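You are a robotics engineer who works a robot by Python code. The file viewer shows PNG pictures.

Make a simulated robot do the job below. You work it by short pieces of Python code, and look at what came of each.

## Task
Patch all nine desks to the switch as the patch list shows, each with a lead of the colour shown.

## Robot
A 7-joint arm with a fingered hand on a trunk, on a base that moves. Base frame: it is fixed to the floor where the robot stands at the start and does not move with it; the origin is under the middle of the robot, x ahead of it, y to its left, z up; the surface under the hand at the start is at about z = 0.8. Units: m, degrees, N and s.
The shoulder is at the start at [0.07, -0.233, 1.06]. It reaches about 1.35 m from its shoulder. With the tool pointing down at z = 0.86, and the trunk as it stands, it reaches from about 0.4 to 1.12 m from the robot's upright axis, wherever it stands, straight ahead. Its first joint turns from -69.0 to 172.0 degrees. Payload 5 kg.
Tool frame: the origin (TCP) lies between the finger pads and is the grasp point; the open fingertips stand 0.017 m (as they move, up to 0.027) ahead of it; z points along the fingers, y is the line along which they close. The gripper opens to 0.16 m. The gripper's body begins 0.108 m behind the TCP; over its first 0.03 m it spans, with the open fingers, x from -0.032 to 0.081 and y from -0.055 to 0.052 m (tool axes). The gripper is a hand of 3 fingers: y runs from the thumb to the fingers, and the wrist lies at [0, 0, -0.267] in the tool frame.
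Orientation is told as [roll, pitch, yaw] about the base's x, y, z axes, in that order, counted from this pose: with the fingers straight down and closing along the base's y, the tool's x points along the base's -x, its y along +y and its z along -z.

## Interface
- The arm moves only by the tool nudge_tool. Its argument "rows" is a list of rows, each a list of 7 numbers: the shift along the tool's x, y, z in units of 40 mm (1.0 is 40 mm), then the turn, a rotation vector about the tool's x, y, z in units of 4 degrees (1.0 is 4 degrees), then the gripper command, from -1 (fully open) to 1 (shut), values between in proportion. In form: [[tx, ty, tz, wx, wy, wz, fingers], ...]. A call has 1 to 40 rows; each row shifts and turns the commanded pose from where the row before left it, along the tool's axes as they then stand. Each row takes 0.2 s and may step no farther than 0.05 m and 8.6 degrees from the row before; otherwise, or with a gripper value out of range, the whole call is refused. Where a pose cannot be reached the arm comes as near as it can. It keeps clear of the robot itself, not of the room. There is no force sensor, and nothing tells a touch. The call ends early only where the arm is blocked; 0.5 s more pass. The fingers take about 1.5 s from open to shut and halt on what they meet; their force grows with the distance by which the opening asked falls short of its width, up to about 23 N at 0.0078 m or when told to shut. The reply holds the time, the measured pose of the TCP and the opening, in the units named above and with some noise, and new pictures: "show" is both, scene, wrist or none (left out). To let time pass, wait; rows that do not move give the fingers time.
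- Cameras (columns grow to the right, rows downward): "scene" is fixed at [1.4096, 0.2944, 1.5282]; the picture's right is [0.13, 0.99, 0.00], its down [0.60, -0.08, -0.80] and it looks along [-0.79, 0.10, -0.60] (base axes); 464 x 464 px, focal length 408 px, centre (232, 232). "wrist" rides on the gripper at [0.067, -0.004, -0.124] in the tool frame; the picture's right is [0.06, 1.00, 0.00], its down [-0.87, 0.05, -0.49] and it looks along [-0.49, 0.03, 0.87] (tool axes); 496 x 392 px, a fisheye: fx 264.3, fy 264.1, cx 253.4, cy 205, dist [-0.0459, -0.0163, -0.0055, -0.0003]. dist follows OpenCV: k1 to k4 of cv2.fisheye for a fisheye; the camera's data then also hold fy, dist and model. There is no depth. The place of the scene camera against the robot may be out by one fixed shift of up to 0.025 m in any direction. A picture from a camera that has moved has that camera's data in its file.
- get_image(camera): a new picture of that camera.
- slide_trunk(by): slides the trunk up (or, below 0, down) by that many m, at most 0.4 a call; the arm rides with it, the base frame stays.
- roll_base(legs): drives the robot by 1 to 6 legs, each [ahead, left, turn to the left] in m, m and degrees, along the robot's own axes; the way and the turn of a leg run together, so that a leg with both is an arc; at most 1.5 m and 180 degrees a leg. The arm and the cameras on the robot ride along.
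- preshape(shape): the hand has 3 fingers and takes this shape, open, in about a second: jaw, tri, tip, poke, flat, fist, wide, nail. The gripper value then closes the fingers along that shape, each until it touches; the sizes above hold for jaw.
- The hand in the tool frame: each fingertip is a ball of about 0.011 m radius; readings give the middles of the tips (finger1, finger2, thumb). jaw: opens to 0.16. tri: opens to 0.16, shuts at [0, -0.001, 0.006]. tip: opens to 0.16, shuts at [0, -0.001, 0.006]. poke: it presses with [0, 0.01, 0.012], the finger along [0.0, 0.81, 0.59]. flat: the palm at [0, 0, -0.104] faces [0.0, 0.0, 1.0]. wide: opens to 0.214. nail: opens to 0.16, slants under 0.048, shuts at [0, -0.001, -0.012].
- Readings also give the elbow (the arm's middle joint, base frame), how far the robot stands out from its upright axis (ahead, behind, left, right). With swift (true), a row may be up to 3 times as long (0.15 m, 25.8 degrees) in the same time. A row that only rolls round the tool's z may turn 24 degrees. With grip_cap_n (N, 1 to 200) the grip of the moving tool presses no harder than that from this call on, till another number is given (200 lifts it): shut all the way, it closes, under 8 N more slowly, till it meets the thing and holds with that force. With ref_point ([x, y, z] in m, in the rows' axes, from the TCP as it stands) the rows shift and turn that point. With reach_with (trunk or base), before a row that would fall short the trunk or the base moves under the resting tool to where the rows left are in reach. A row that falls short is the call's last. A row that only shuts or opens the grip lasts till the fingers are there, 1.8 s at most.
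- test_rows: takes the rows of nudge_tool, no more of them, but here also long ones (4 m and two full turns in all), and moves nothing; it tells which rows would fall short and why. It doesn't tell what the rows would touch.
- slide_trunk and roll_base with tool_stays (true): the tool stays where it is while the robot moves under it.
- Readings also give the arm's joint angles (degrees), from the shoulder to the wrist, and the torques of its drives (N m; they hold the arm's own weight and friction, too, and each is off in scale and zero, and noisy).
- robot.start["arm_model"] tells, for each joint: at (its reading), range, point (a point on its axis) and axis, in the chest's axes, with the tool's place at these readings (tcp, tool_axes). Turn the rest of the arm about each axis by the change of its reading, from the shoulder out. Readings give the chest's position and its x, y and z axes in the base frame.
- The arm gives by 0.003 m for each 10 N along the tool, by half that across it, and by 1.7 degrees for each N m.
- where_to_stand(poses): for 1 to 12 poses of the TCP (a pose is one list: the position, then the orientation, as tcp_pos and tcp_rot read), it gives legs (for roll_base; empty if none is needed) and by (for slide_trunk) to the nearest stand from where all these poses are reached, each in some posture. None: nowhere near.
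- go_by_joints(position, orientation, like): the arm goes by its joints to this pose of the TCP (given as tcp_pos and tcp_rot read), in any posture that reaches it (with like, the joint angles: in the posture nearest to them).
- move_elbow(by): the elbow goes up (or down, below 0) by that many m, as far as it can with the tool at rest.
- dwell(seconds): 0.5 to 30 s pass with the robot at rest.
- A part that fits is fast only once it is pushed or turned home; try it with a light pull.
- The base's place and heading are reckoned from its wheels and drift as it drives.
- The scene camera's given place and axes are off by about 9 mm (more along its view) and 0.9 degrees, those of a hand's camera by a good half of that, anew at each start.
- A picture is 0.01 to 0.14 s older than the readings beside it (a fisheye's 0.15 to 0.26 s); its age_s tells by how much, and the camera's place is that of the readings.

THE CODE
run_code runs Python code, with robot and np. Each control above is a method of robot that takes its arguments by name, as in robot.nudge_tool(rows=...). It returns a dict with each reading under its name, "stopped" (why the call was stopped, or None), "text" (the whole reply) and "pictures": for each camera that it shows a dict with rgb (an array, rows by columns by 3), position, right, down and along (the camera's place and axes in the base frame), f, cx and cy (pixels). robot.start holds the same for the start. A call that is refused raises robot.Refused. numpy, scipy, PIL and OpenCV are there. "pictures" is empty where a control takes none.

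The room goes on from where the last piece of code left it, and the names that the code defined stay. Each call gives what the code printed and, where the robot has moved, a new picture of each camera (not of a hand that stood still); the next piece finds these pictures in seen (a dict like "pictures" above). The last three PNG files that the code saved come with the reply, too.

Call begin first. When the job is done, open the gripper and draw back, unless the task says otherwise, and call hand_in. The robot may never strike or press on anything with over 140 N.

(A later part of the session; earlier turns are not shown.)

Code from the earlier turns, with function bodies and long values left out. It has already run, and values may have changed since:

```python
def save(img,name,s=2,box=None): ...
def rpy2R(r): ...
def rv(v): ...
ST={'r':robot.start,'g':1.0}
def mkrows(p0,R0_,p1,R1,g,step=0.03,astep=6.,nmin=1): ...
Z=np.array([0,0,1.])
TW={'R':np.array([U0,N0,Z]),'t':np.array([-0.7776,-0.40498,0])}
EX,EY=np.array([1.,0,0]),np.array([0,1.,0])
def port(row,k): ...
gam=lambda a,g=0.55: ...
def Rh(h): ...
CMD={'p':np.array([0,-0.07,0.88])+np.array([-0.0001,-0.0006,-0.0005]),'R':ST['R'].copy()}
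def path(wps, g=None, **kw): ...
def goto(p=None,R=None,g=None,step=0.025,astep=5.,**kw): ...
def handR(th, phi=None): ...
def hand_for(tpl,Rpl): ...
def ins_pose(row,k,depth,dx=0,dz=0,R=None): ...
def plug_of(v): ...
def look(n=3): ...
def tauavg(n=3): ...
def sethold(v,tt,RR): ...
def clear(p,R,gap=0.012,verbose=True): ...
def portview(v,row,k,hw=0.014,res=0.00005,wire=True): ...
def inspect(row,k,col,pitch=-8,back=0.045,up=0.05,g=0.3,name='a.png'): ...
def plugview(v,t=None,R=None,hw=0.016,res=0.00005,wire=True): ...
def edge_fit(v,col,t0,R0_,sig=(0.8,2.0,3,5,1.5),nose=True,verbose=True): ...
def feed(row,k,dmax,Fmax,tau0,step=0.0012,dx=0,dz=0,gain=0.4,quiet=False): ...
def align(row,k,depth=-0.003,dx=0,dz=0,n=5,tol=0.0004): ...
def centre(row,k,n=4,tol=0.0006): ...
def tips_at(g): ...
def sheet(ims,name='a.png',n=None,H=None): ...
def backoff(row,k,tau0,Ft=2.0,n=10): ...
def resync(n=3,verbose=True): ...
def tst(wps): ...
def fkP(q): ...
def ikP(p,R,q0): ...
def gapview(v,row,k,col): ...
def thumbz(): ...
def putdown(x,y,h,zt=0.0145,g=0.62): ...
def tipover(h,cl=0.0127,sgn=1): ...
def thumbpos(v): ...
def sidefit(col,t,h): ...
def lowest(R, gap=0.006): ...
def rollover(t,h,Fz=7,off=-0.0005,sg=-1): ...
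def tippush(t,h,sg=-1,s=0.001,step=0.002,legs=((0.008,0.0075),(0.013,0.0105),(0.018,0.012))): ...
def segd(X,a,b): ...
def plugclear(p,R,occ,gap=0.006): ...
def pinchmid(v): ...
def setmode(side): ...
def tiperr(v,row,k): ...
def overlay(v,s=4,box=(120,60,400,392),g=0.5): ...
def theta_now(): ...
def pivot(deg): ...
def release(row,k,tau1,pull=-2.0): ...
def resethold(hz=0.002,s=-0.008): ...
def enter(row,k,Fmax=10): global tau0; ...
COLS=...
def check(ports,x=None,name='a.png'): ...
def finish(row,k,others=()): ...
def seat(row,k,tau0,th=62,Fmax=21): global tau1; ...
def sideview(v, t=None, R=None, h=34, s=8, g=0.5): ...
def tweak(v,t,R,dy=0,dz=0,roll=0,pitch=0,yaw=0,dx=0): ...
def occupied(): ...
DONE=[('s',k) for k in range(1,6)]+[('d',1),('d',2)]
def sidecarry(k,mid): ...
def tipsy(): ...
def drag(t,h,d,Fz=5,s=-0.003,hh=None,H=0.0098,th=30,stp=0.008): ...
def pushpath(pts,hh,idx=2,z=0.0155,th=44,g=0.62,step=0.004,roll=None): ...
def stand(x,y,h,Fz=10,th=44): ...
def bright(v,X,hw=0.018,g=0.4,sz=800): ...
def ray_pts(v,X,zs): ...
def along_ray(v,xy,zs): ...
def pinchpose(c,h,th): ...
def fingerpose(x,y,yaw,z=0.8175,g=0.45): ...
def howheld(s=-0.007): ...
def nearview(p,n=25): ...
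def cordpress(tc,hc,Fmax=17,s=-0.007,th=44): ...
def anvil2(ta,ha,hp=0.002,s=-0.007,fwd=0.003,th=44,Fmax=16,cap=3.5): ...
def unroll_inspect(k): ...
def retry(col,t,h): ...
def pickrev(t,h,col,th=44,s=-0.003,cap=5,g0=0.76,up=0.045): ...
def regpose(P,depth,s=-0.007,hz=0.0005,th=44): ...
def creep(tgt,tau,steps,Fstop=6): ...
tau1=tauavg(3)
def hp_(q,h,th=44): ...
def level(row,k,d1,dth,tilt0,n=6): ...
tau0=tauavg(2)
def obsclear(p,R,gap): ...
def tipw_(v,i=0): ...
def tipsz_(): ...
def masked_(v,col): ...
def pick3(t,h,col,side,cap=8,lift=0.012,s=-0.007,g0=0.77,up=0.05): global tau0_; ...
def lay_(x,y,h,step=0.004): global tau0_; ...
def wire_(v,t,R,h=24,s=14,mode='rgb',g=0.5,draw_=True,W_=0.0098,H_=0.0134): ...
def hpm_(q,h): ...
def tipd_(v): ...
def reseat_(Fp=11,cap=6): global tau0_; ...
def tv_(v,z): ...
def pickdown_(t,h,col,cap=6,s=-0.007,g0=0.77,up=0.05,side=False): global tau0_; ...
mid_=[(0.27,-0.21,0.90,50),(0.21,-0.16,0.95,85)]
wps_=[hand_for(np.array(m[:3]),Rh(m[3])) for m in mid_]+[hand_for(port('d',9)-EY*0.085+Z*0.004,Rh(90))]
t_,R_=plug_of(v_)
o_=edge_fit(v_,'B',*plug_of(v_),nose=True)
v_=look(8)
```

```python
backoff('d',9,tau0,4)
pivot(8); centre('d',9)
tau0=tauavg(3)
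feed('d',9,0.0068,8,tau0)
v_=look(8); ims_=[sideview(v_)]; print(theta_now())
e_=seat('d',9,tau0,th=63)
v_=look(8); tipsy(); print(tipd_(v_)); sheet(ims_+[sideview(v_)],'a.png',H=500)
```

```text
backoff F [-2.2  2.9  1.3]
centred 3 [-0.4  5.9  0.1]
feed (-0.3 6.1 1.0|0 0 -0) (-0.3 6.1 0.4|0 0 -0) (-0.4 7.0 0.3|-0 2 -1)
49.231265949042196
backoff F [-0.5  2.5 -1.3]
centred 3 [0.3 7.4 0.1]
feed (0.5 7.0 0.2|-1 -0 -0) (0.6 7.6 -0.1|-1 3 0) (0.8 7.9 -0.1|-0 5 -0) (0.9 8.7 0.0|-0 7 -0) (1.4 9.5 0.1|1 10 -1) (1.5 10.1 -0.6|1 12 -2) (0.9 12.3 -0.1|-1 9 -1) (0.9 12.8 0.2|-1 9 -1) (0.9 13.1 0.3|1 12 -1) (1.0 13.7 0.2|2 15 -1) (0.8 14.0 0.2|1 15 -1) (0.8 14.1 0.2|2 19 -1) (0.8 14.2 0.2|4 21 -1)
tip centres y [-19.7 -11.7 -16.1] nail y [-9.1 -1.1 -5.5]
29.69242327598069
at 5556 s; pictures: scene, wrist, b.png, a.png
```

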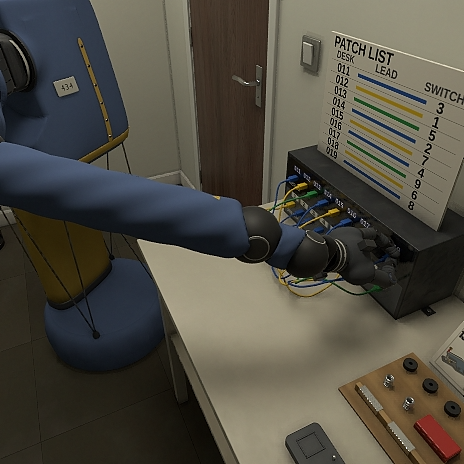

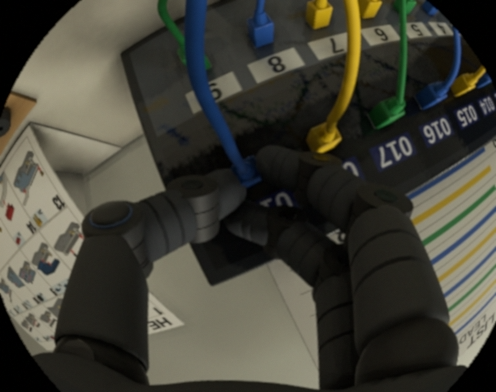

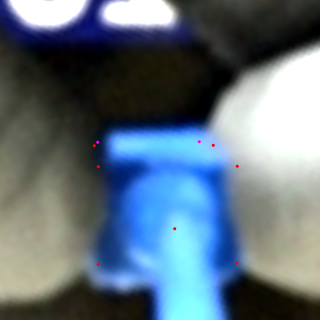

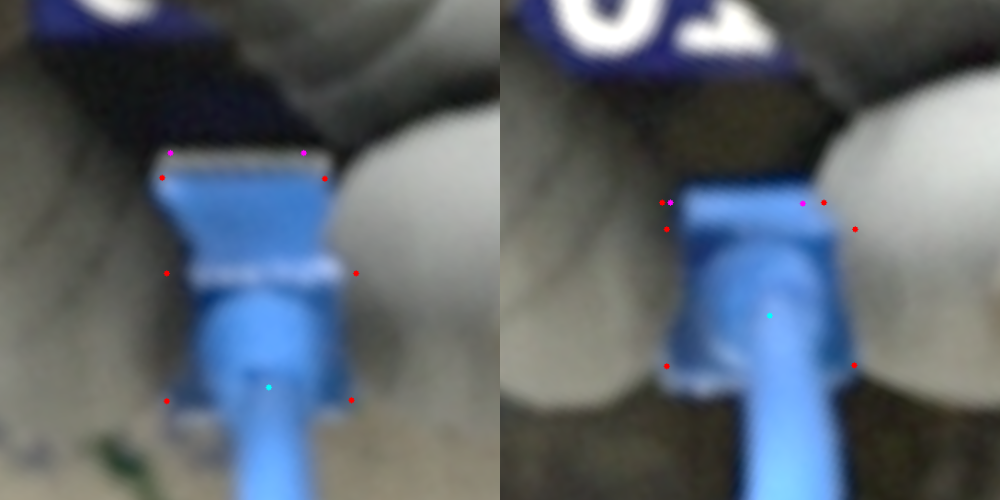

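```python
release('d',9,tau1,pull=-3)
a_=CMD['p'].copy(); a_[2]=max(a_[2],1.02)
tst([(a_,Rh(90)@handR(35)),(port('d',9)+[0,-0.045,0.05],rpy2R([0,-8,90]))])
goto(a_,Rh(90)@handR(35),step=0.012,astep=3); resync()
v_=look(6); sheet([gam(v_['rgb'])],H=600)
```

```text
pull (0.8 14.3 0.2|4 22 -2) (0.7 14.1 0.2|-1 13 -1) (0.5 13.8 0.5|-0 6 1) (0.4 13.7 0.7|-0 4 1) (0.4 13.4 0.8|0 1 1) (0.4 13.2 0.9|1 -2 3) (0.2 13.0 1.3|-0 -5 1)
9 every row is in reach
fingertips at the last pose, as now bent (base frame): [[0.776, 0.629, 0.987], [0.766, 0.657, 0.992], [0.81, 0.656, 0.992]]
resync [-1.3 -0.8  2. ] [-0.06 -0.21  0.18]
at 5581 s; pictures: scene, wrist, a.png
```

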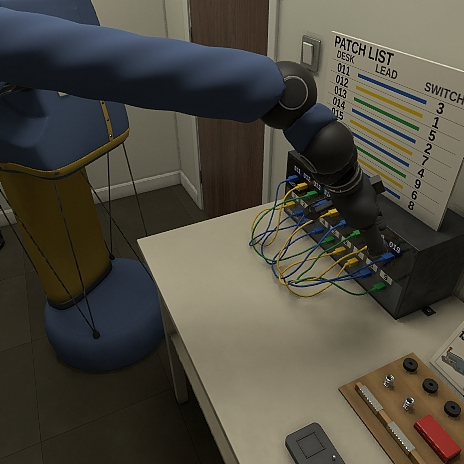

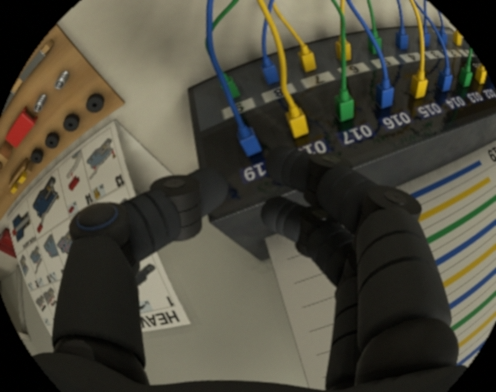

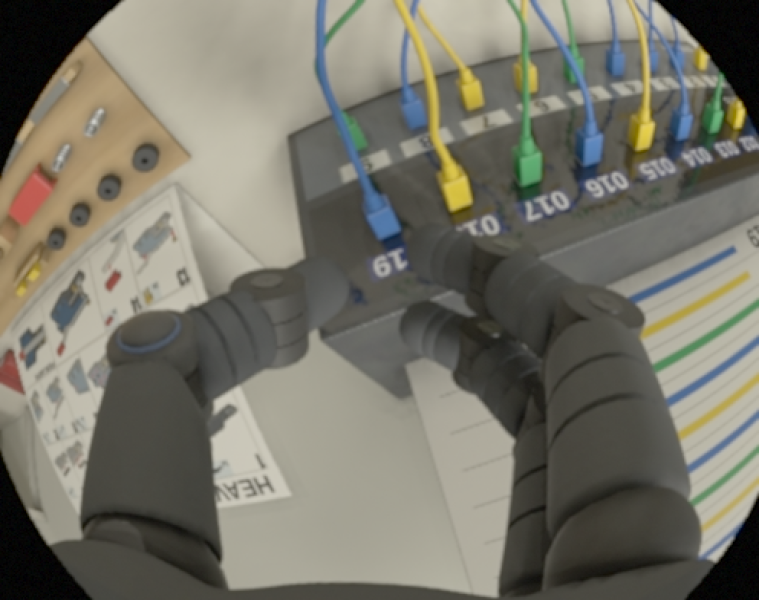

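```python
v_,gap_,im_=inspect('d',9,'B',name='b.png')
DONE.append(('d',9))
v_=check([('d',9),('d',8),('d',7),('s',9),('s',8),('s',7)],x=0.16)
save(gam(v_['rgb']),'c.png',2)
```

```text
hand fit [-1.4   0.46  0.01 -0.94 -0.08 -0.52 -2.03  0.03] rms 0.29 tip shift [-1.4   0.24  0.05]
d 9 nf 0 gap mm 2.4
resync [ 1.4  0.5 -0.9] [-0.1   0.   -0.32]
d 9 gap -0.2 rms 0.21; d 8 gap 0.6 rms 0.21; d 7 gap 0.0 rms 0.25; s 9 gap 0.3 rms 0.21; s 8 gap -4.0 rms 0.51; s 7 gap 0.3 rms 0.20;
at 5587 s; pictures: scene, wrist, b.png, a.png, c.png
```

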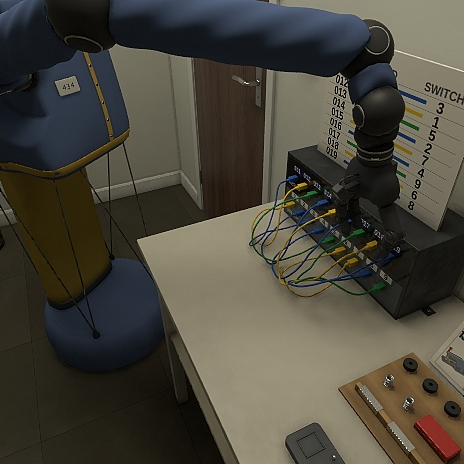

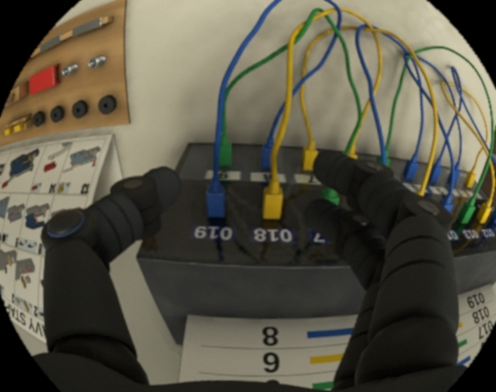

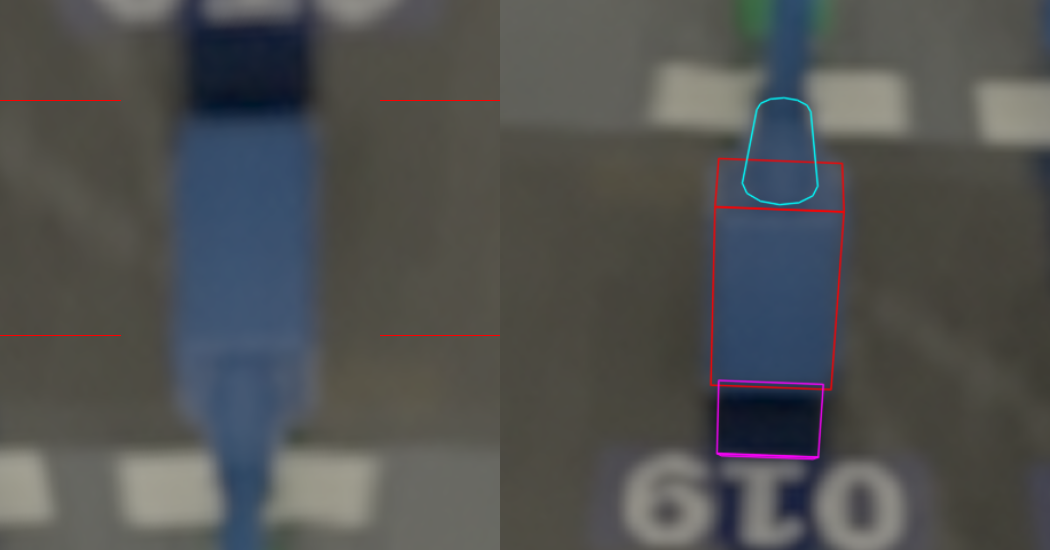

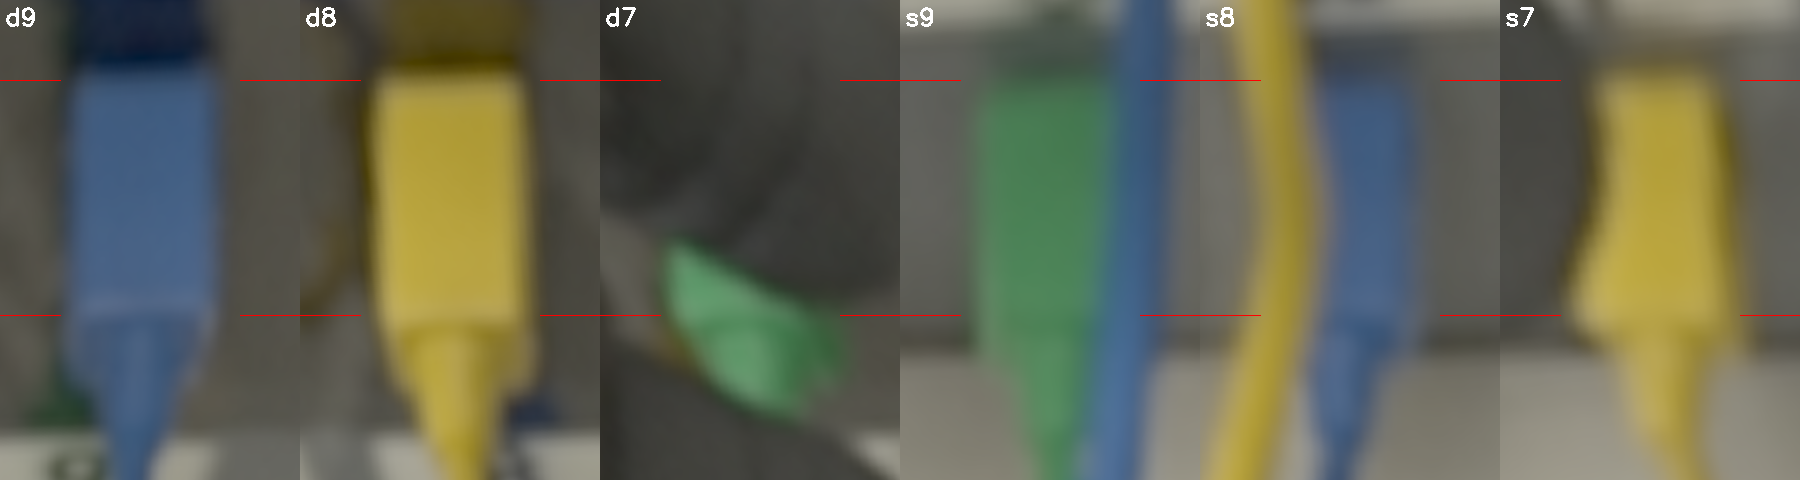

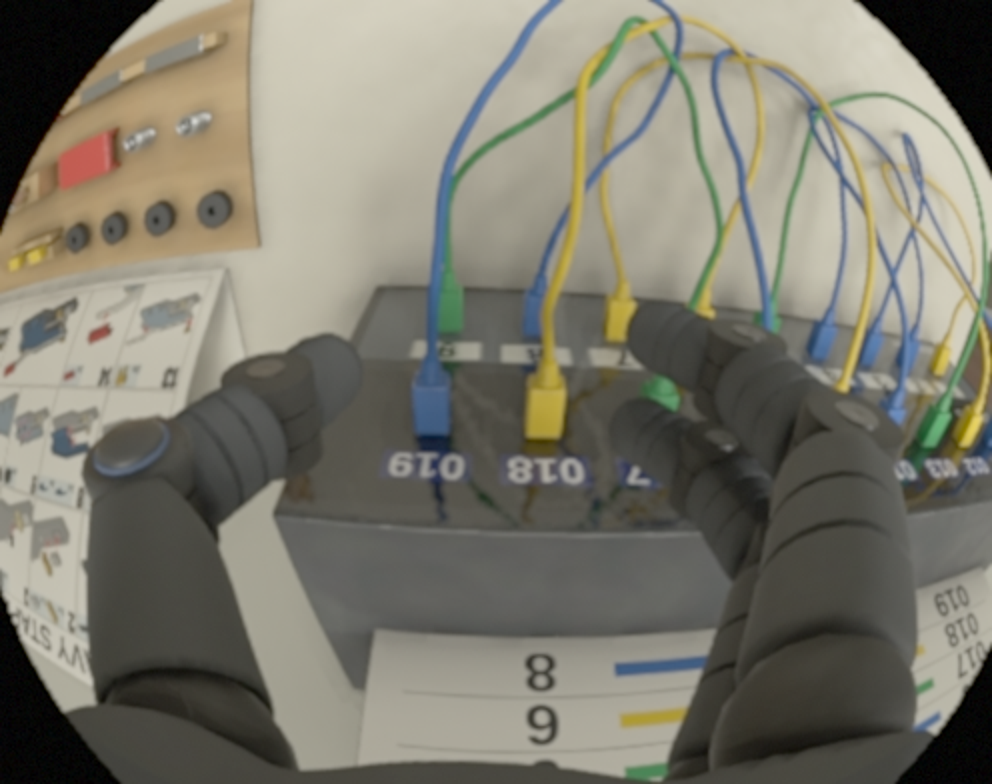

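```python
tst([(np.array([0.07,-0.075,1.0]),rpy2R([0,-8,90])),(np.array([-0.02,-0.06,1.0]),rpy2R([0,-8,90])),(np.array([-0.16,-0.06,1.0]),rpy2R([0,-8,90]))])
v_=check([('d',7),('d',6),('s',7),('s',6),('s',8)],x=0.069,name='a.png'); print(v_['nf'])
v_=check([('d',5),('d',4),('s',5),('s',4),('s',6)],x=-0.023,name='b.png'); print(v_['nf'])
save(gam(v_['rgb']),'c.png',2)
```

```text
7 every row is in reach
fingertips at the last pose, as now bent (base frame): [[0.43, 0.495, 0.992], [0.421, 0.522, 0.997], [0.514, 0.539, 0.996]]
resync [-3.1 -0.7  0.9] [ 0.   -0.2   0.16]
d 7 gap 0.2 rms 0.18; d 6 gap 0.2 rms 0.27; s 7 gap 4.7 rms 0.35; s 6 gap -1.5 rms 0.39; s 8 gap 0.6 rms 0.24; 
2
resync [ 2.  -0.2 -0.3] [ 0.2  -0.   -0.02]
d 5 gap 0.5 rms 0.18; d 4 gap 0.5 rms 0.26; s 5 gap 1.0 rms 0.38; s 4 gap 1.3 rms 0.33; s 6 gap 1.0 rms 0.21; 
2
at 5595 s; pictures: scene, wrist, a.png, b.png, c.png
```

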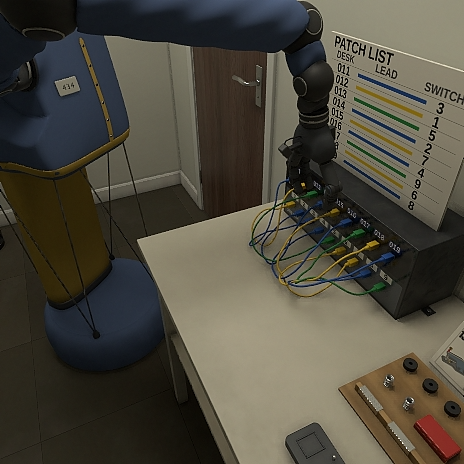

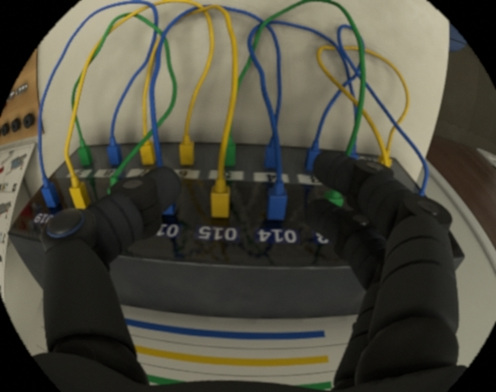

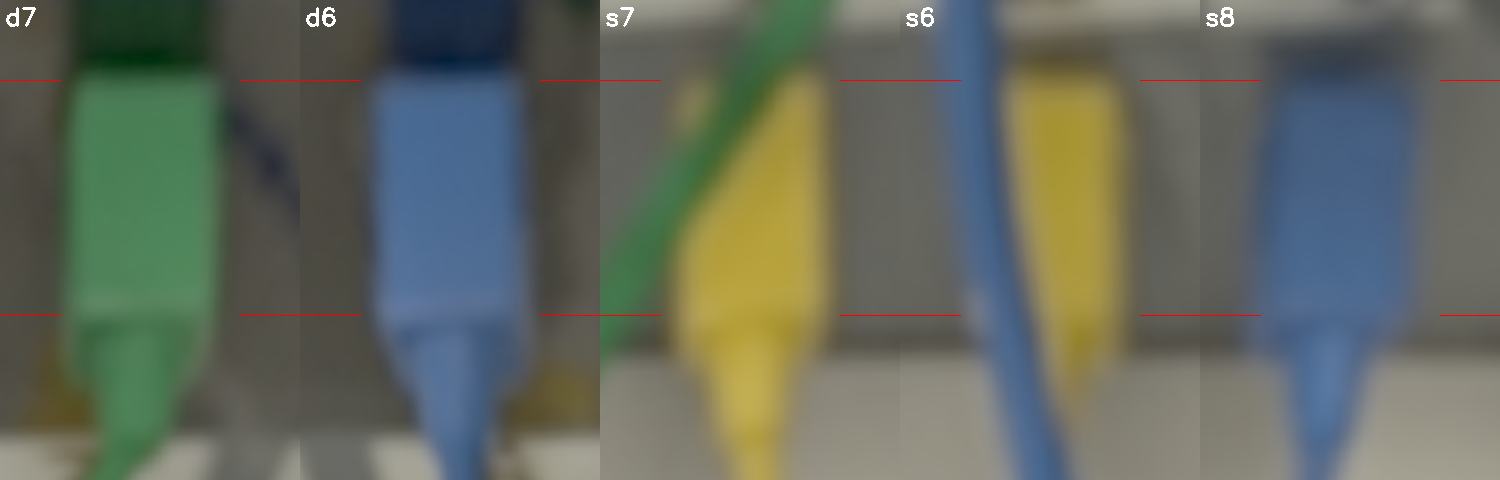

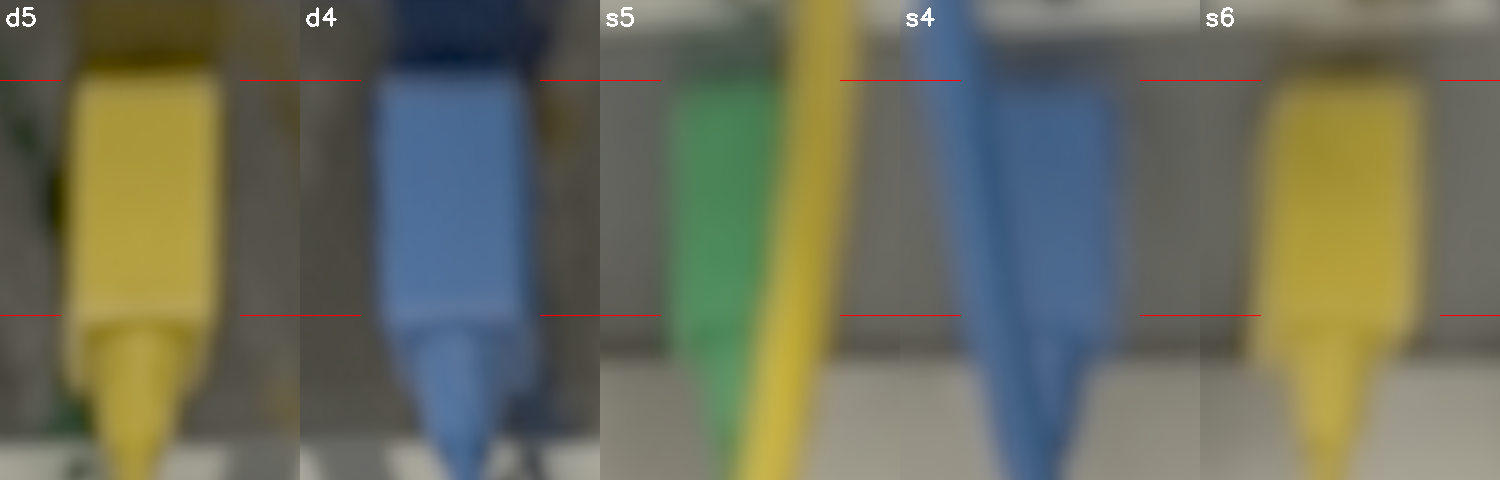

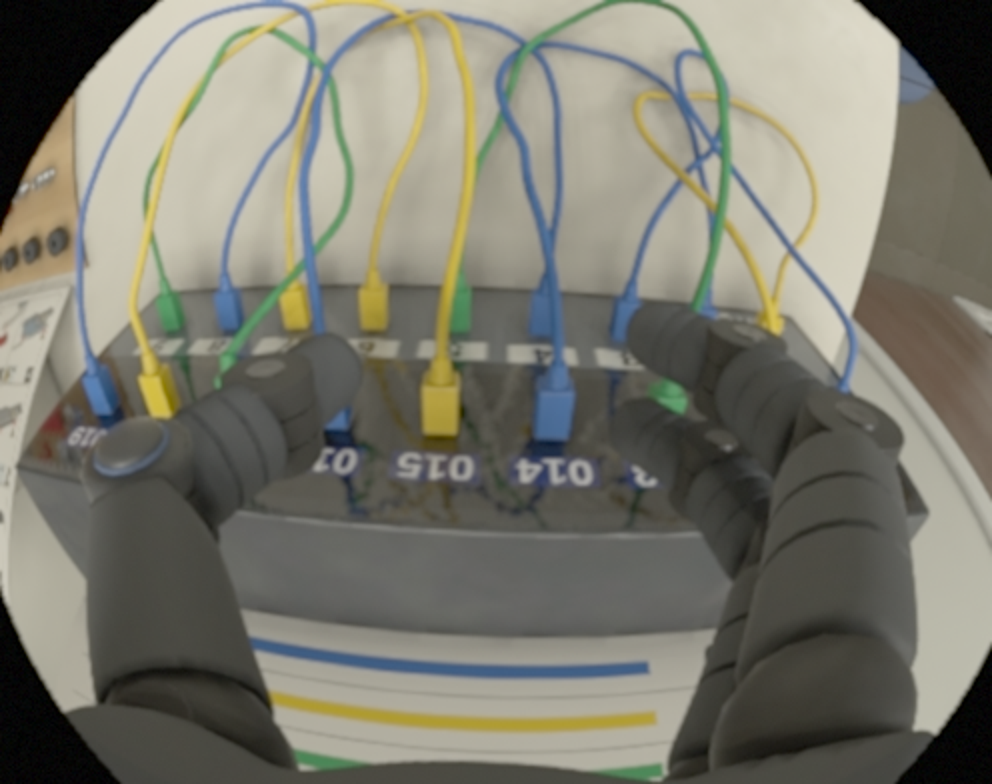

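```python
v_=check([('d',3),('d',2),('s',3),('s',2),('s',4)],x=-0.115,name='a.png'); print(v_['nf'])
v_=check([('d',2),('d',1),('s',2),('s',1),('s',3)],x=-0.172,name='b.png'); print(v_['nf'])
w_=[(np.array([-0.17,-0.10,1.03]),rpy2R([0,-8,90])),(np.array([-0.06,-0.13,1.04]),rpy2R([0,0,90]))]
tst(w_); path([(a,b,0.015,4) for a,b in w_],g=-0.8)
v_=look(10); save(gam(v_['rgb']),'c.png',3)
```

```text
resync [ 0.9  2.3 -0.2] [-0.2   0.3   0.02]
d 3 gap 0.4 rms 0.22; d 2 gap 0.5 rms 0.19; s 3 gap 0.1 rms 0.24; s 2 gap -1.7 rms 0.73; s 4 gap 0.6 rms 0.28; 
2
resync [-1.  -2.2  0.1] [-0.   -0.2  -0.24]
d 2 gap 0.7 rms 0.18; d 1 gap 0.5 rms 0.28; s 2 gap 1.3 rms 0.24; s 1 gap 0.5 rms 0.54; s 3 gap 0.5 rms 0.27; 
2
4 every row is in reach
fingertips at the last pose, as now bent (base frame): [[0.548, 0.462, 1.034], [0.539, 0.49, 1.035], [0.632, 0.507, 1.036]]
at 5606 s; pictures: scene, wrist, a.png, b.png, c.png
```

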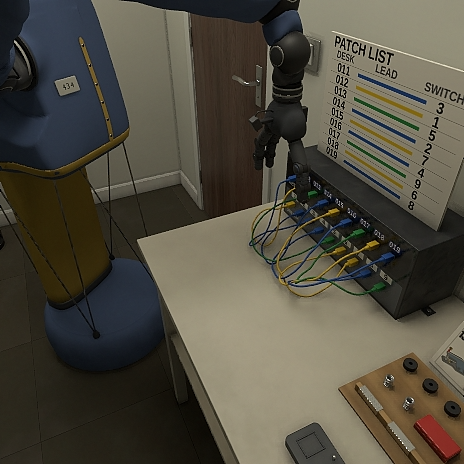

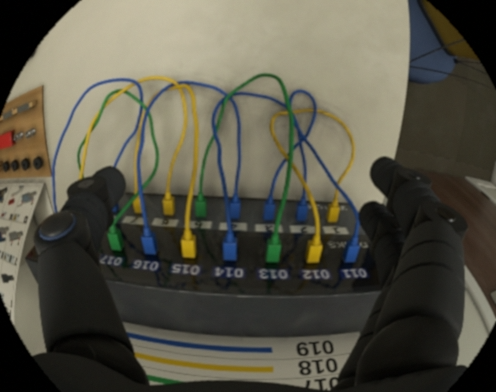

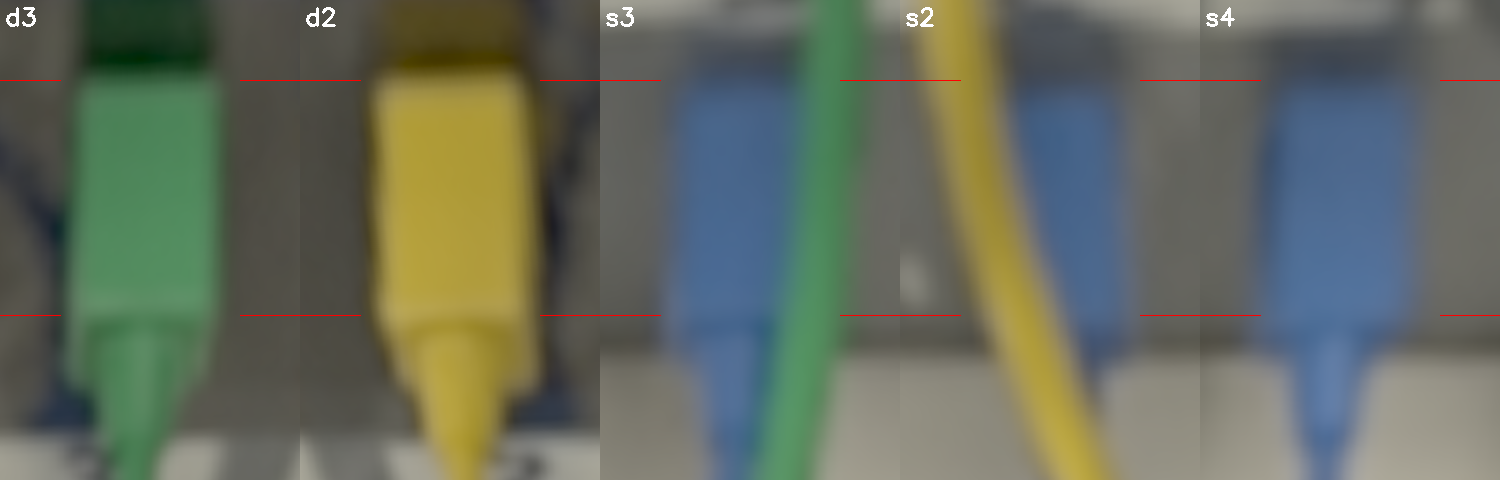

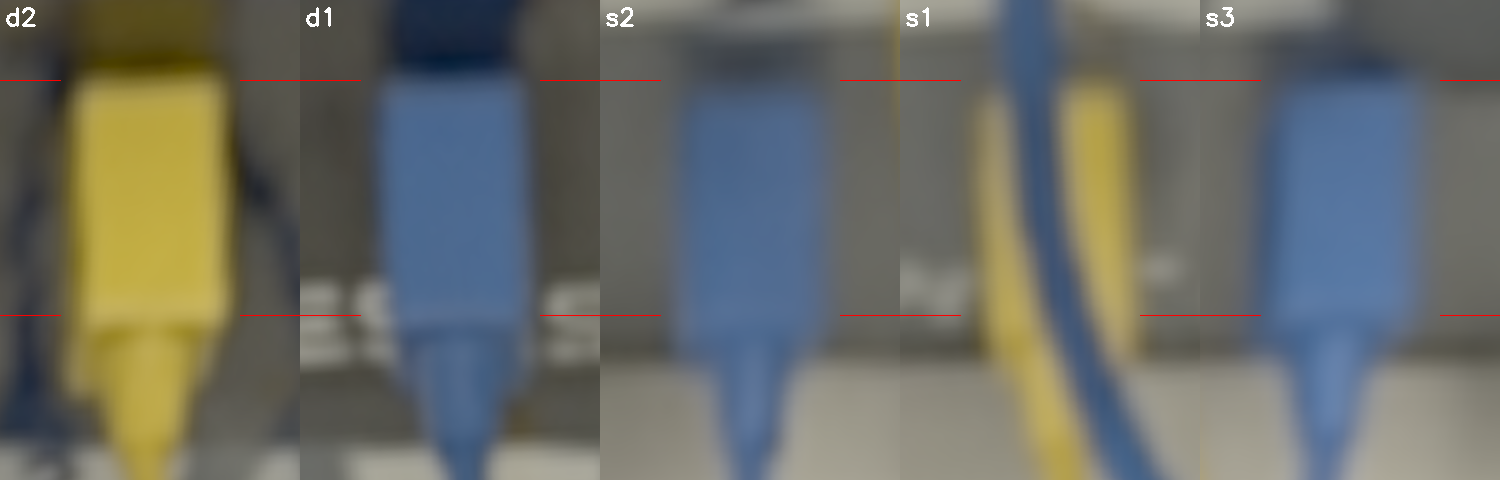

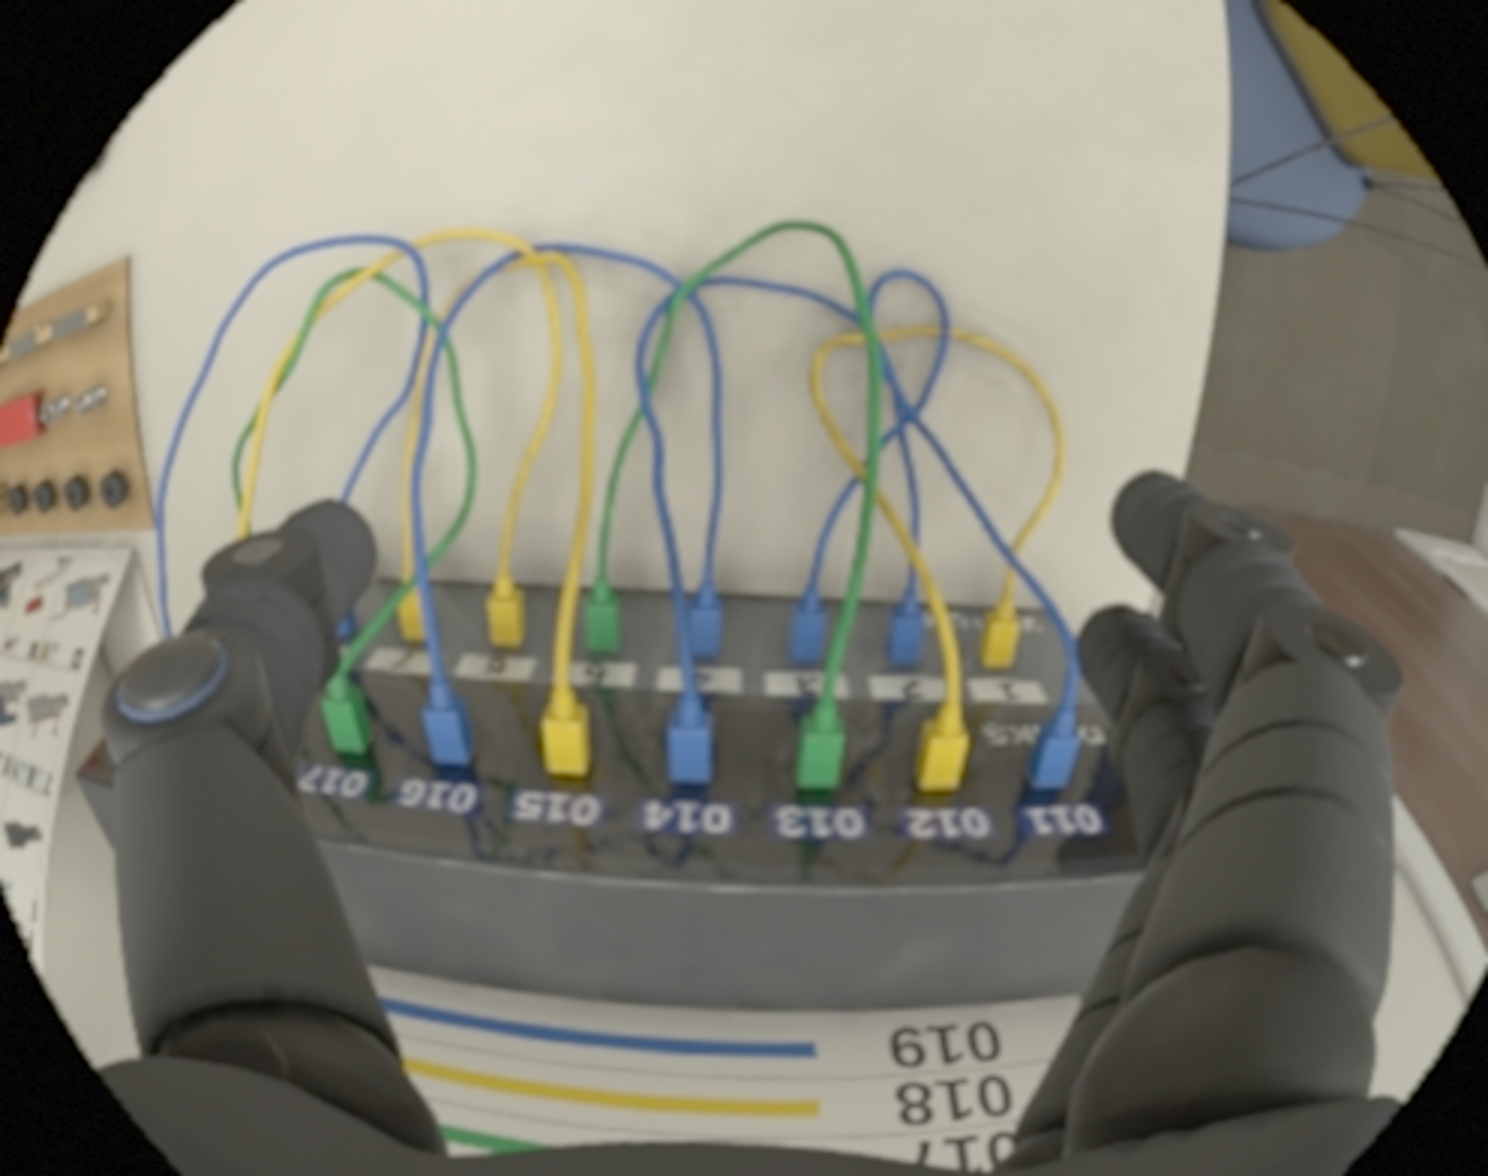

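```python
res_={}; ims_=[]
for x_,y_ in [(-0.168,-0.06),(-0.160,-0.075),(-0.178,-0.05),(-0.20,-0.06),(-0.092,-0.06),(-0.085,-0.075)]:
    goto(np.array([x_,y_,1.0]),rpy2R([0,-8,90]),g=-0.6,step=0.015,astep=4)
    v_=look(14); print('view',x_,y_,'nf',v_['nf'],end=' : ')
    for pk_ in [('s',1),('s',2),('s',3),('s',4)]:
        im_=gapview(v_,*pk_,COLS[pk_])
        if pk_[1] in (2,3): ims_.append(im_)
    print()
sheet(ims_,H=480)
```

```text
view -0.168 -0.06 nf 3 : s 1 gap -0.9 rms 0.48; s 2 gap 1.6 rms 0.25; s 3 gap 0.8 rms 0.26; s 4 gap 0.6 rms 0.29; 
view -0.16 -0.075 nf 3 : s 1 gap -0.1 rms 0.49; s 2 gap 1.7 rms 0.28; s 3 gap 1.1 rms 0.26; s 4 gap 1.2 rms 0.30; 
view -0.178 -0.05 nf 2 : s 1 gap 0.8 rms 0.57; s 2 gap 1.4 rms 0.26; s 3 gap 0.4 rms 0.30; s 4 gap 0.9 rms 0.31; 
view -0.2 -0.06 nf 2 : s 1 gap 1.4 rms 0.24; s 2 gap 1.3 rms 0.28; s 3 gap 1.1 rms 0.51; s 4 gap 0.0 rms 0.49; 
view -0.092 -0.06 nf 4 : s 1 gap 1.6 rms 0.18; s 2 gap 1.7 rms 0.30; s 3 gap -0.1 rms 0.45; s 4 gap 0.9 rms 0.25; 
view -0.085 -0.075 nf 5 : s 1 gap 1.7 rms 0.19; s 2 gap 2.1 rms 0.30; s 3 gap 1.3 rms 0.35; s 4 gap 1.3 rms 0.24;
at 5617 s; pictures: scene, wrist, a.png
```

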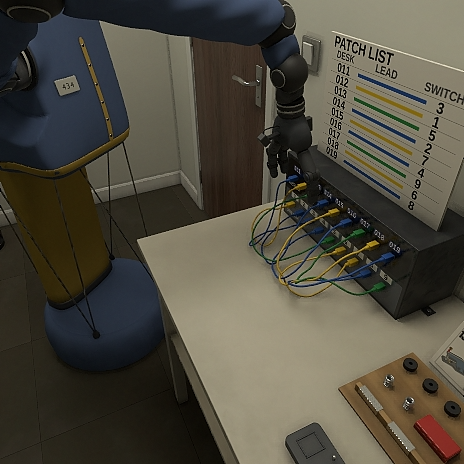

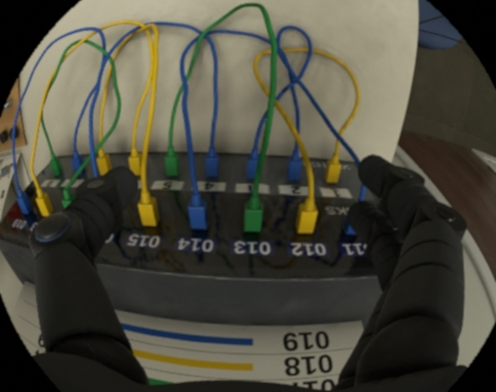

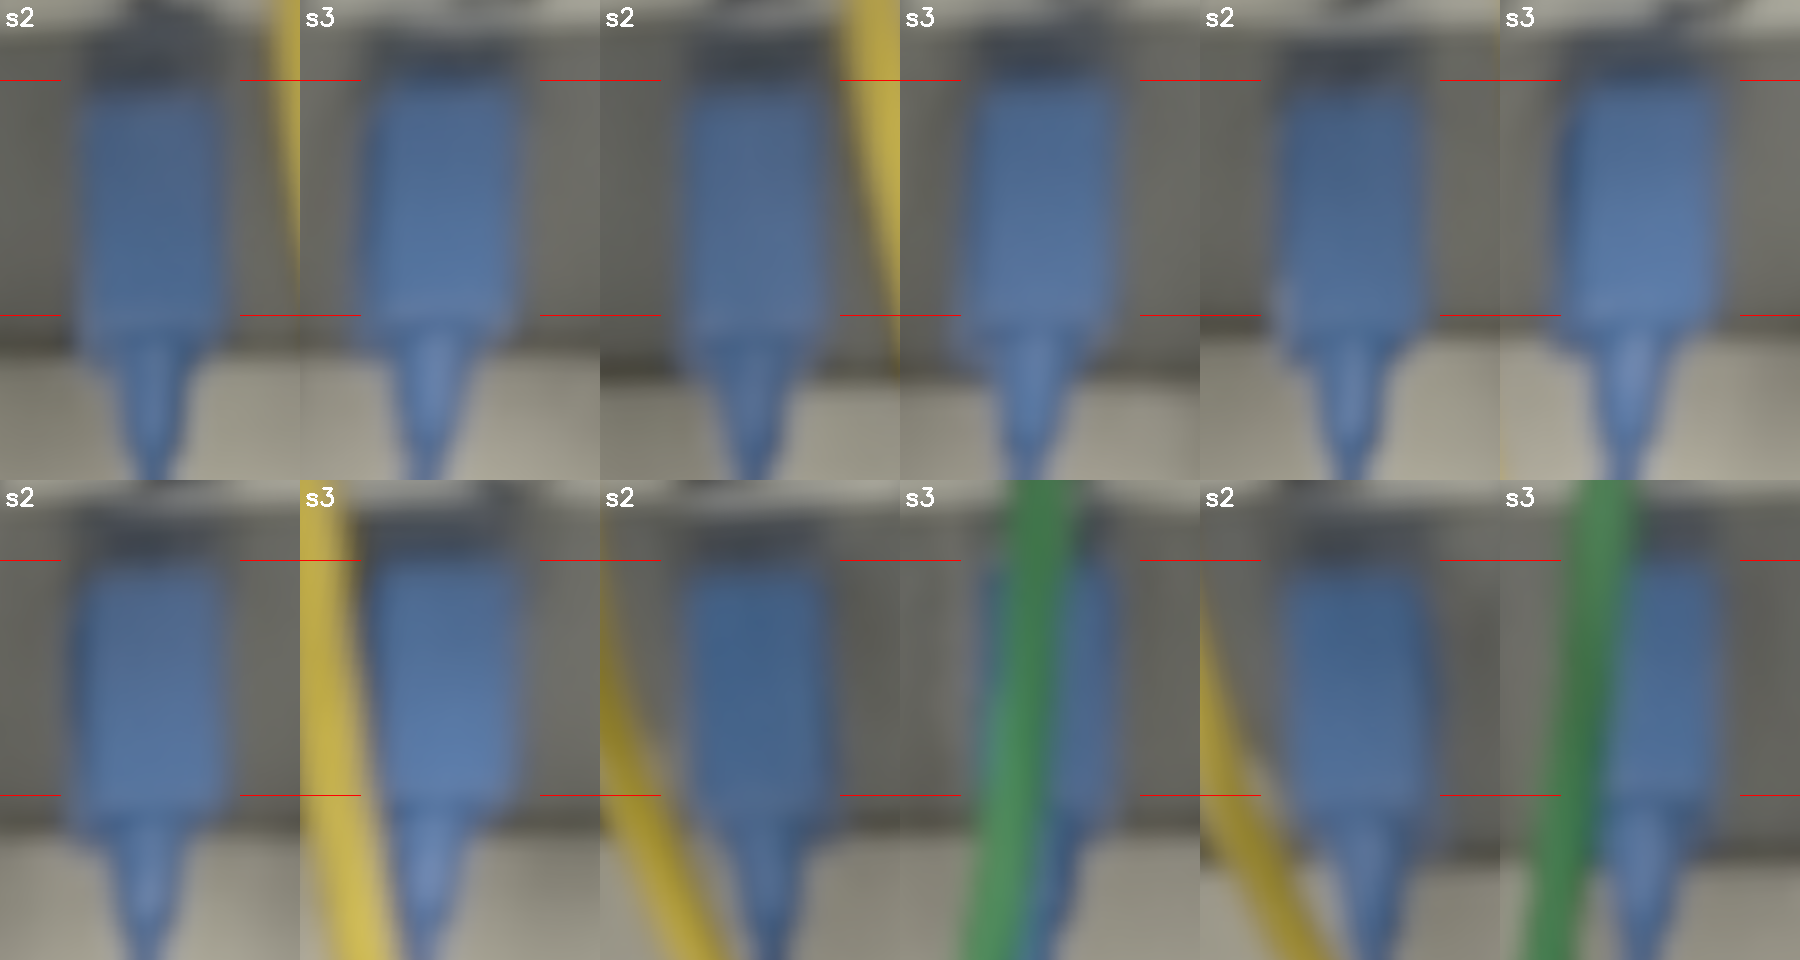

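```python
def pokeR_(az,el,ro):
    z=np.array([np.cos(np.radians(az))*np.cos(np.radians(el)),np.sin(np.radians(az))*np.cos(np.radians(el)),-np.sin(np.radians(el))])
    y=Z-z*z[2]; y/=np.linalg.norm(y); y=rv(z*np.radians(ro))@y
    return np.c_[np.cross(y,z),y,z]
TB_=tips_at(-1)[2]
def pokept_(k,back=0.0,rad=0.0155):
    u=np.array([-6.7,0,4.9]); u/=np.linalg.norm(u)
    return port('s',k)+u*rad-EY*(0.0235+np.sqrt(0.012**2-(rad-0.0083)**2)+back)
for az_,el_,ro_ in [(35,20,15),(40,25,20),(45,25,25),(30,15,15)]:
    R_=pokeR_(az_,el_,ro_); print((az_,el_,ro_),'y_tool',np.round(R_[:,1],2))
    for k_ in (1,2):
        p_=pokept_(k_)-R_@TB_; occ_=[q for q in DONE if q!=('s',k_)]
        print('  ',k_,np.round(p_,3),'box %.1f'%(1000*clear(p_,R_,0.16,False)),plugclear(p_,R_,occ_,0.16),'cam',np.round(p_+R_@np.array([0.067,-0.004,-0.124]),3),'wrist',np.round(p_-R_[:,2]*0.267,3))
R_=pokeR_(40,25,20)
pre_=pokept_(1,0.012)+np.array([-0.08,-0.02,0.04])
wps_=[(np.array([-0.18,-0.15,1.08]),CMD['R']),(pre_+np.array([0,-0.04,0.12])-R_@TB_,R_),(pre_-R_@TB_,R_),(pokept_(1)-R_@TB_,R_),(pokept_(2)-R_@TB_,R_)]
tst(wps_)
print(TW['R']@np.array(ST['r']['chest_position'] if 'chest_position' in ST['r'] else [0.05,-0.14,1.22])+TW['t'])
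```

```text
(35, 20, 15) y_tool [ 0.42 -0.02  0.91]
   1 [-0.162 -0.038  0.953] box 20.0 [(np.float64(39.1), 'tnail', 's', 2), (np.float64(40.4), 'tball', 's', 2), (np.float64(42.9), 'tnail', 'scord', 2)] cam [-0.291 -0.048  1.008] wrist [-0.367 -0.182  1.045]
   2 [-0.116 -0.038  0.953] box 20.0 [(np.float64(-4.1), 'tdip', 'scord', 1), (np.float64(0.3), 'tdip', 's', 1), (np.float64(8.9), 'tpip', 'scord', 1)] cam [-0.245 -0.048  1.008] wrist [-0.321 -0.182  1.045]
(40, 25, 20) y_tool [ 0.52 -0.01  0.85]
   1 [-0.152 -0.037  0.949] box 19.6 [(np.float64(40.3), 'tball', 's', 2), (np.float64(40.3), 'tnail', 's', 2), (np.float64(44.0), 'tball', 'scord', 2)] cam [-0.273 -0.054  1.018] wrist [-0.337 -0.192  1.061]
   2 [-0.106 -0.037  0.949] box 19.6 [(np.float64(-2.3), 'tdip', 'scord', 1), (np.float64(2.1), 'tdip', 's', 1), (np.float64(12.6), 'tpip', 'scord', 1)] cam [-0.227 -0.054  1.018] wrist [-0.291 -0.192  1.061]
(45, 25, 25) y_tool [ 0.57 -0.03  0.82]
   1 [-0.147 -0.039  0.946] box 19.1 [(np.float64(40.2), 'tball', 's', 2), (np.float64(40.9), 'tnail', 's', 2), (np.float64(44.0), 'tball', 'scord', 2)] cam [-0.264 -0.067  1.021] wrist [-0.318 -0.21   1.059]
   2 [-0.101 -0.039  0.946] box 19.1 [(np.float64(-1.6), 'tdip', 'scord', 1), (np.float64(3.3), 'tdip', 's', 1), (np.float64(12.9), 'tpip', 'scord', 1)] cam [-0.218 -0.067  1.021] wrist [-0.272 -0.21   1.059]
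(30, 15, 15) y_tool [ 0.35 -0.1   0.93]
   1 [-0.169 -0.045  0.955] box 20.3 [(np.float64(38.5), 'tnail', 's', 2), (np.float64(40.5), 'tball', 's', 2), (np.float64(42.2), 'tnail', 'scord', 2)] cam [-0.302 -0.046  1.   ] wrist [-0.392 -0.174  1.024]
   2 [-0.123 -0.045  0.955] box 20.3 [(np.float64(-5.7), 'tdip', 'scord', 1), (np.float64(-2.1), 'tdip', 's', 1), (np.float64(6.1), 'tpip', 'scord', 1)] cam [-0.256 -0.046  1.   ] wrist [-0.346 -0.174  1.024]
29 would fall short: row 20, 21, 22, 23 (row 20: joint 5, 7 at its end (1 is at the shoulder); short by 0.006 m and 9.0 degrees; another posture of the arm reaches the last pose; with reach_with the robot looks for a place from which the rows are in reach)
fingertips at the last pose, as now bent (base frame): [[0.543, 0.591, 1.014], [0.564, 0.572, 1.005], [0.478, 0.556, 0.882]]
[-0.7721 -0.552   1.2196]
at 5617 s; pictures: scene, wrist
```

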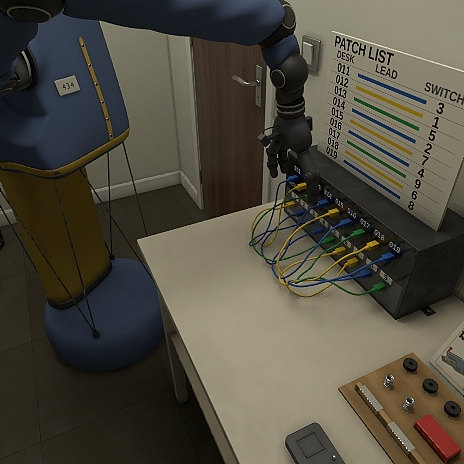

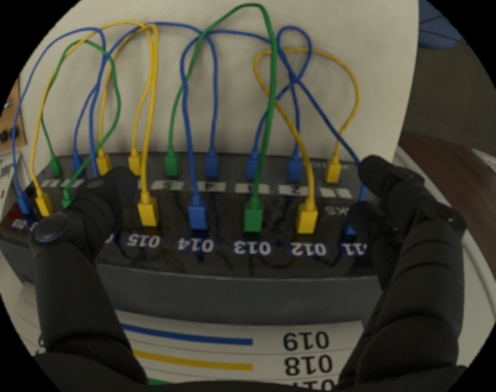

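```python
print([(j['range']) for j in robot.start['arm_model']['joints']] if 'joints' in robot.start['arm_model'] else robot.start['arm_model'])
print(ST['r']['joint_angles'] if 'joint_angles' in ST['r'] else ST['r'].keys())
def tst2_(wps):
    p,R=CMD['p'],CMD['R']; rows=[]
    for w in wps:
        rows+=list(mkrows(p,R,w[0],w[1],-1,0.08,12)); p,R=w[0],w[1]
    return len(rows),robot.test_rows(rows=[list(map(float,r)) for r in rows[:40]])['text'].split('\n')[0][:170]
for az_,el_,ro_ in [(40,25,45),(45,30,40),(55,25,25),(55,30,40),(40,35,30),(40,25,0),(60,20,10)]:
    R_=pokeR_(az_,el_,ro_); pre_=pokept_(1,0.012)+np.array([-0.06,-0.02,0.035])
    wps_=[(np.array([-0.18,-0.15,1.08]),CMD['R']),(pre_+np.array([0,-0.04,0.12])-R_@TB_,R_),(pre_-R_@TB_,R_),(pokept_(1)-R_@TB_,R_),(pokept_(2)-R_@TB_,R_)]
    p_=pokept_(2)-R_@TB_
    print((az_,el_,ro_),tst2_(wps_),'box %.1f'%(1000*clear(p_,R_,0.16,False)),plugclear(p_,R_,[q for q in DONE if q!=('s',2)],0.16)[0])
```

```text
{'at': [152.84, -9.0, -100.13, 79.06, -83.68, 64.57, 85.88], 'range': [[-66.0, 170.0], [-23.0, 147.0], [-147.0, 147.0], [2.0, 144.0], [-84.0, 84.0], [-115.0, 115.0], [-172.0, 172.0]], 'point': [[0.0668, -0.145, 0.0008], [0.0668, -0.2329, 0.0008], [0.1423, -0.2065, 0.1491], [0.3218, -0.1082, 0.4869], [0.41, 0.3081, 0.5013], [0.4951, 0.3021, 0.4613], [0.4953, 0.3021, 0.4063]], 'axis': [[0.0, -1.0, 0.0003], [0.8911, -0.0001, -0.4538], [0.4482, 0.1567, 0.8801], [-0.8897, 0.1738, 0.4222], [0.4236, -0.0306, 0.9053], [0.0713, 0.9975, 0.0003], [0.0052, 0.0, -1.0]], 'slides': [False, False, False, False, False, False, False], 'tcp': [0.4965, 0.3021, 0.1946], 'tool_axes': [[-1.0, -0.0005, -0.0052], [-0.0005, 1.0, 0.0], [0.0052, 0.0, -1.0]]}
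dict_keys(['stopped', 'text', 'time', 'tcp_pos', 'tcp_rot', 'finger_gap', 'shape', 'fingertips', 'joint angles', 'joint torques', 'elbow', 'trunk travel left (down, up)', 'robot x, y, heading', 'stands out', 'chest position', 'chest axes', 'pictures'])
(40, 25, 45) (21, 'every row is in reach') box 19.1 (np.float64(-2.3), 'tdip', 'scord', 1)
(45, 30, 40) (21, 'would fall short: row 15, 16, 17, 18, 19, 20 (row 15: joint 7 at its end (1 is at the shoulder); short by 0.002 m and 10.0 degrees; another posture of the arm reaches the') box 19.0 (np.float64(-0.2), 'tdip', 'scord', 1)
(55, 25, 25) (19, 'would fall short: row 15, 16, 17 (row 15: joint 5, 7 at its end (1 is at the shoulder); short by 0.005 m and 12.0 degrees; another posture of the arm reaches the last pos') box 14.5 (np.float64(0.8), 'tdip', 'scord', 1)
(55, 30, 40) (20, 'would fall short: row 15, 16, 17, 18 (row 15: joint 5, 7 at its end (1 is at the shoulder); short by 0.004 m and 6.0 degrees; another posture of the arm reaches the last ') box 18.5 (np.float64(1.7), 'tdip', 'scord', 1)
(40, 35, 30) (21, 'would fall short: row 15, 16, 17, 18, 19, 20, 21 (row 15: joint 5, 7 at its end (1 is at the shoulder); short by 0.003 m and 13.0 degrees; another posture of the arm reac') box 20.0 (np.float64(0.6), 'tdip', 'scord', 1)
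(40, 25, 0) (18, 'would fall short: row 13, 14, 15, 16, 17, 18 (row 13: joint 5, 7 at its end (1 is at the shoulder); short by 0.008 m and 11.0 degrees; another posture of the arm reaches ') box 17.1 (np.float64(-0.4), 'tdip', 'scord', 1)
(60, 20, 10) (18, 'every row is in reach') box 18.9 (np.float64(3.2), 'tdip', 'scord', 1)
at 5617 s; pictures: scene, wrist
```

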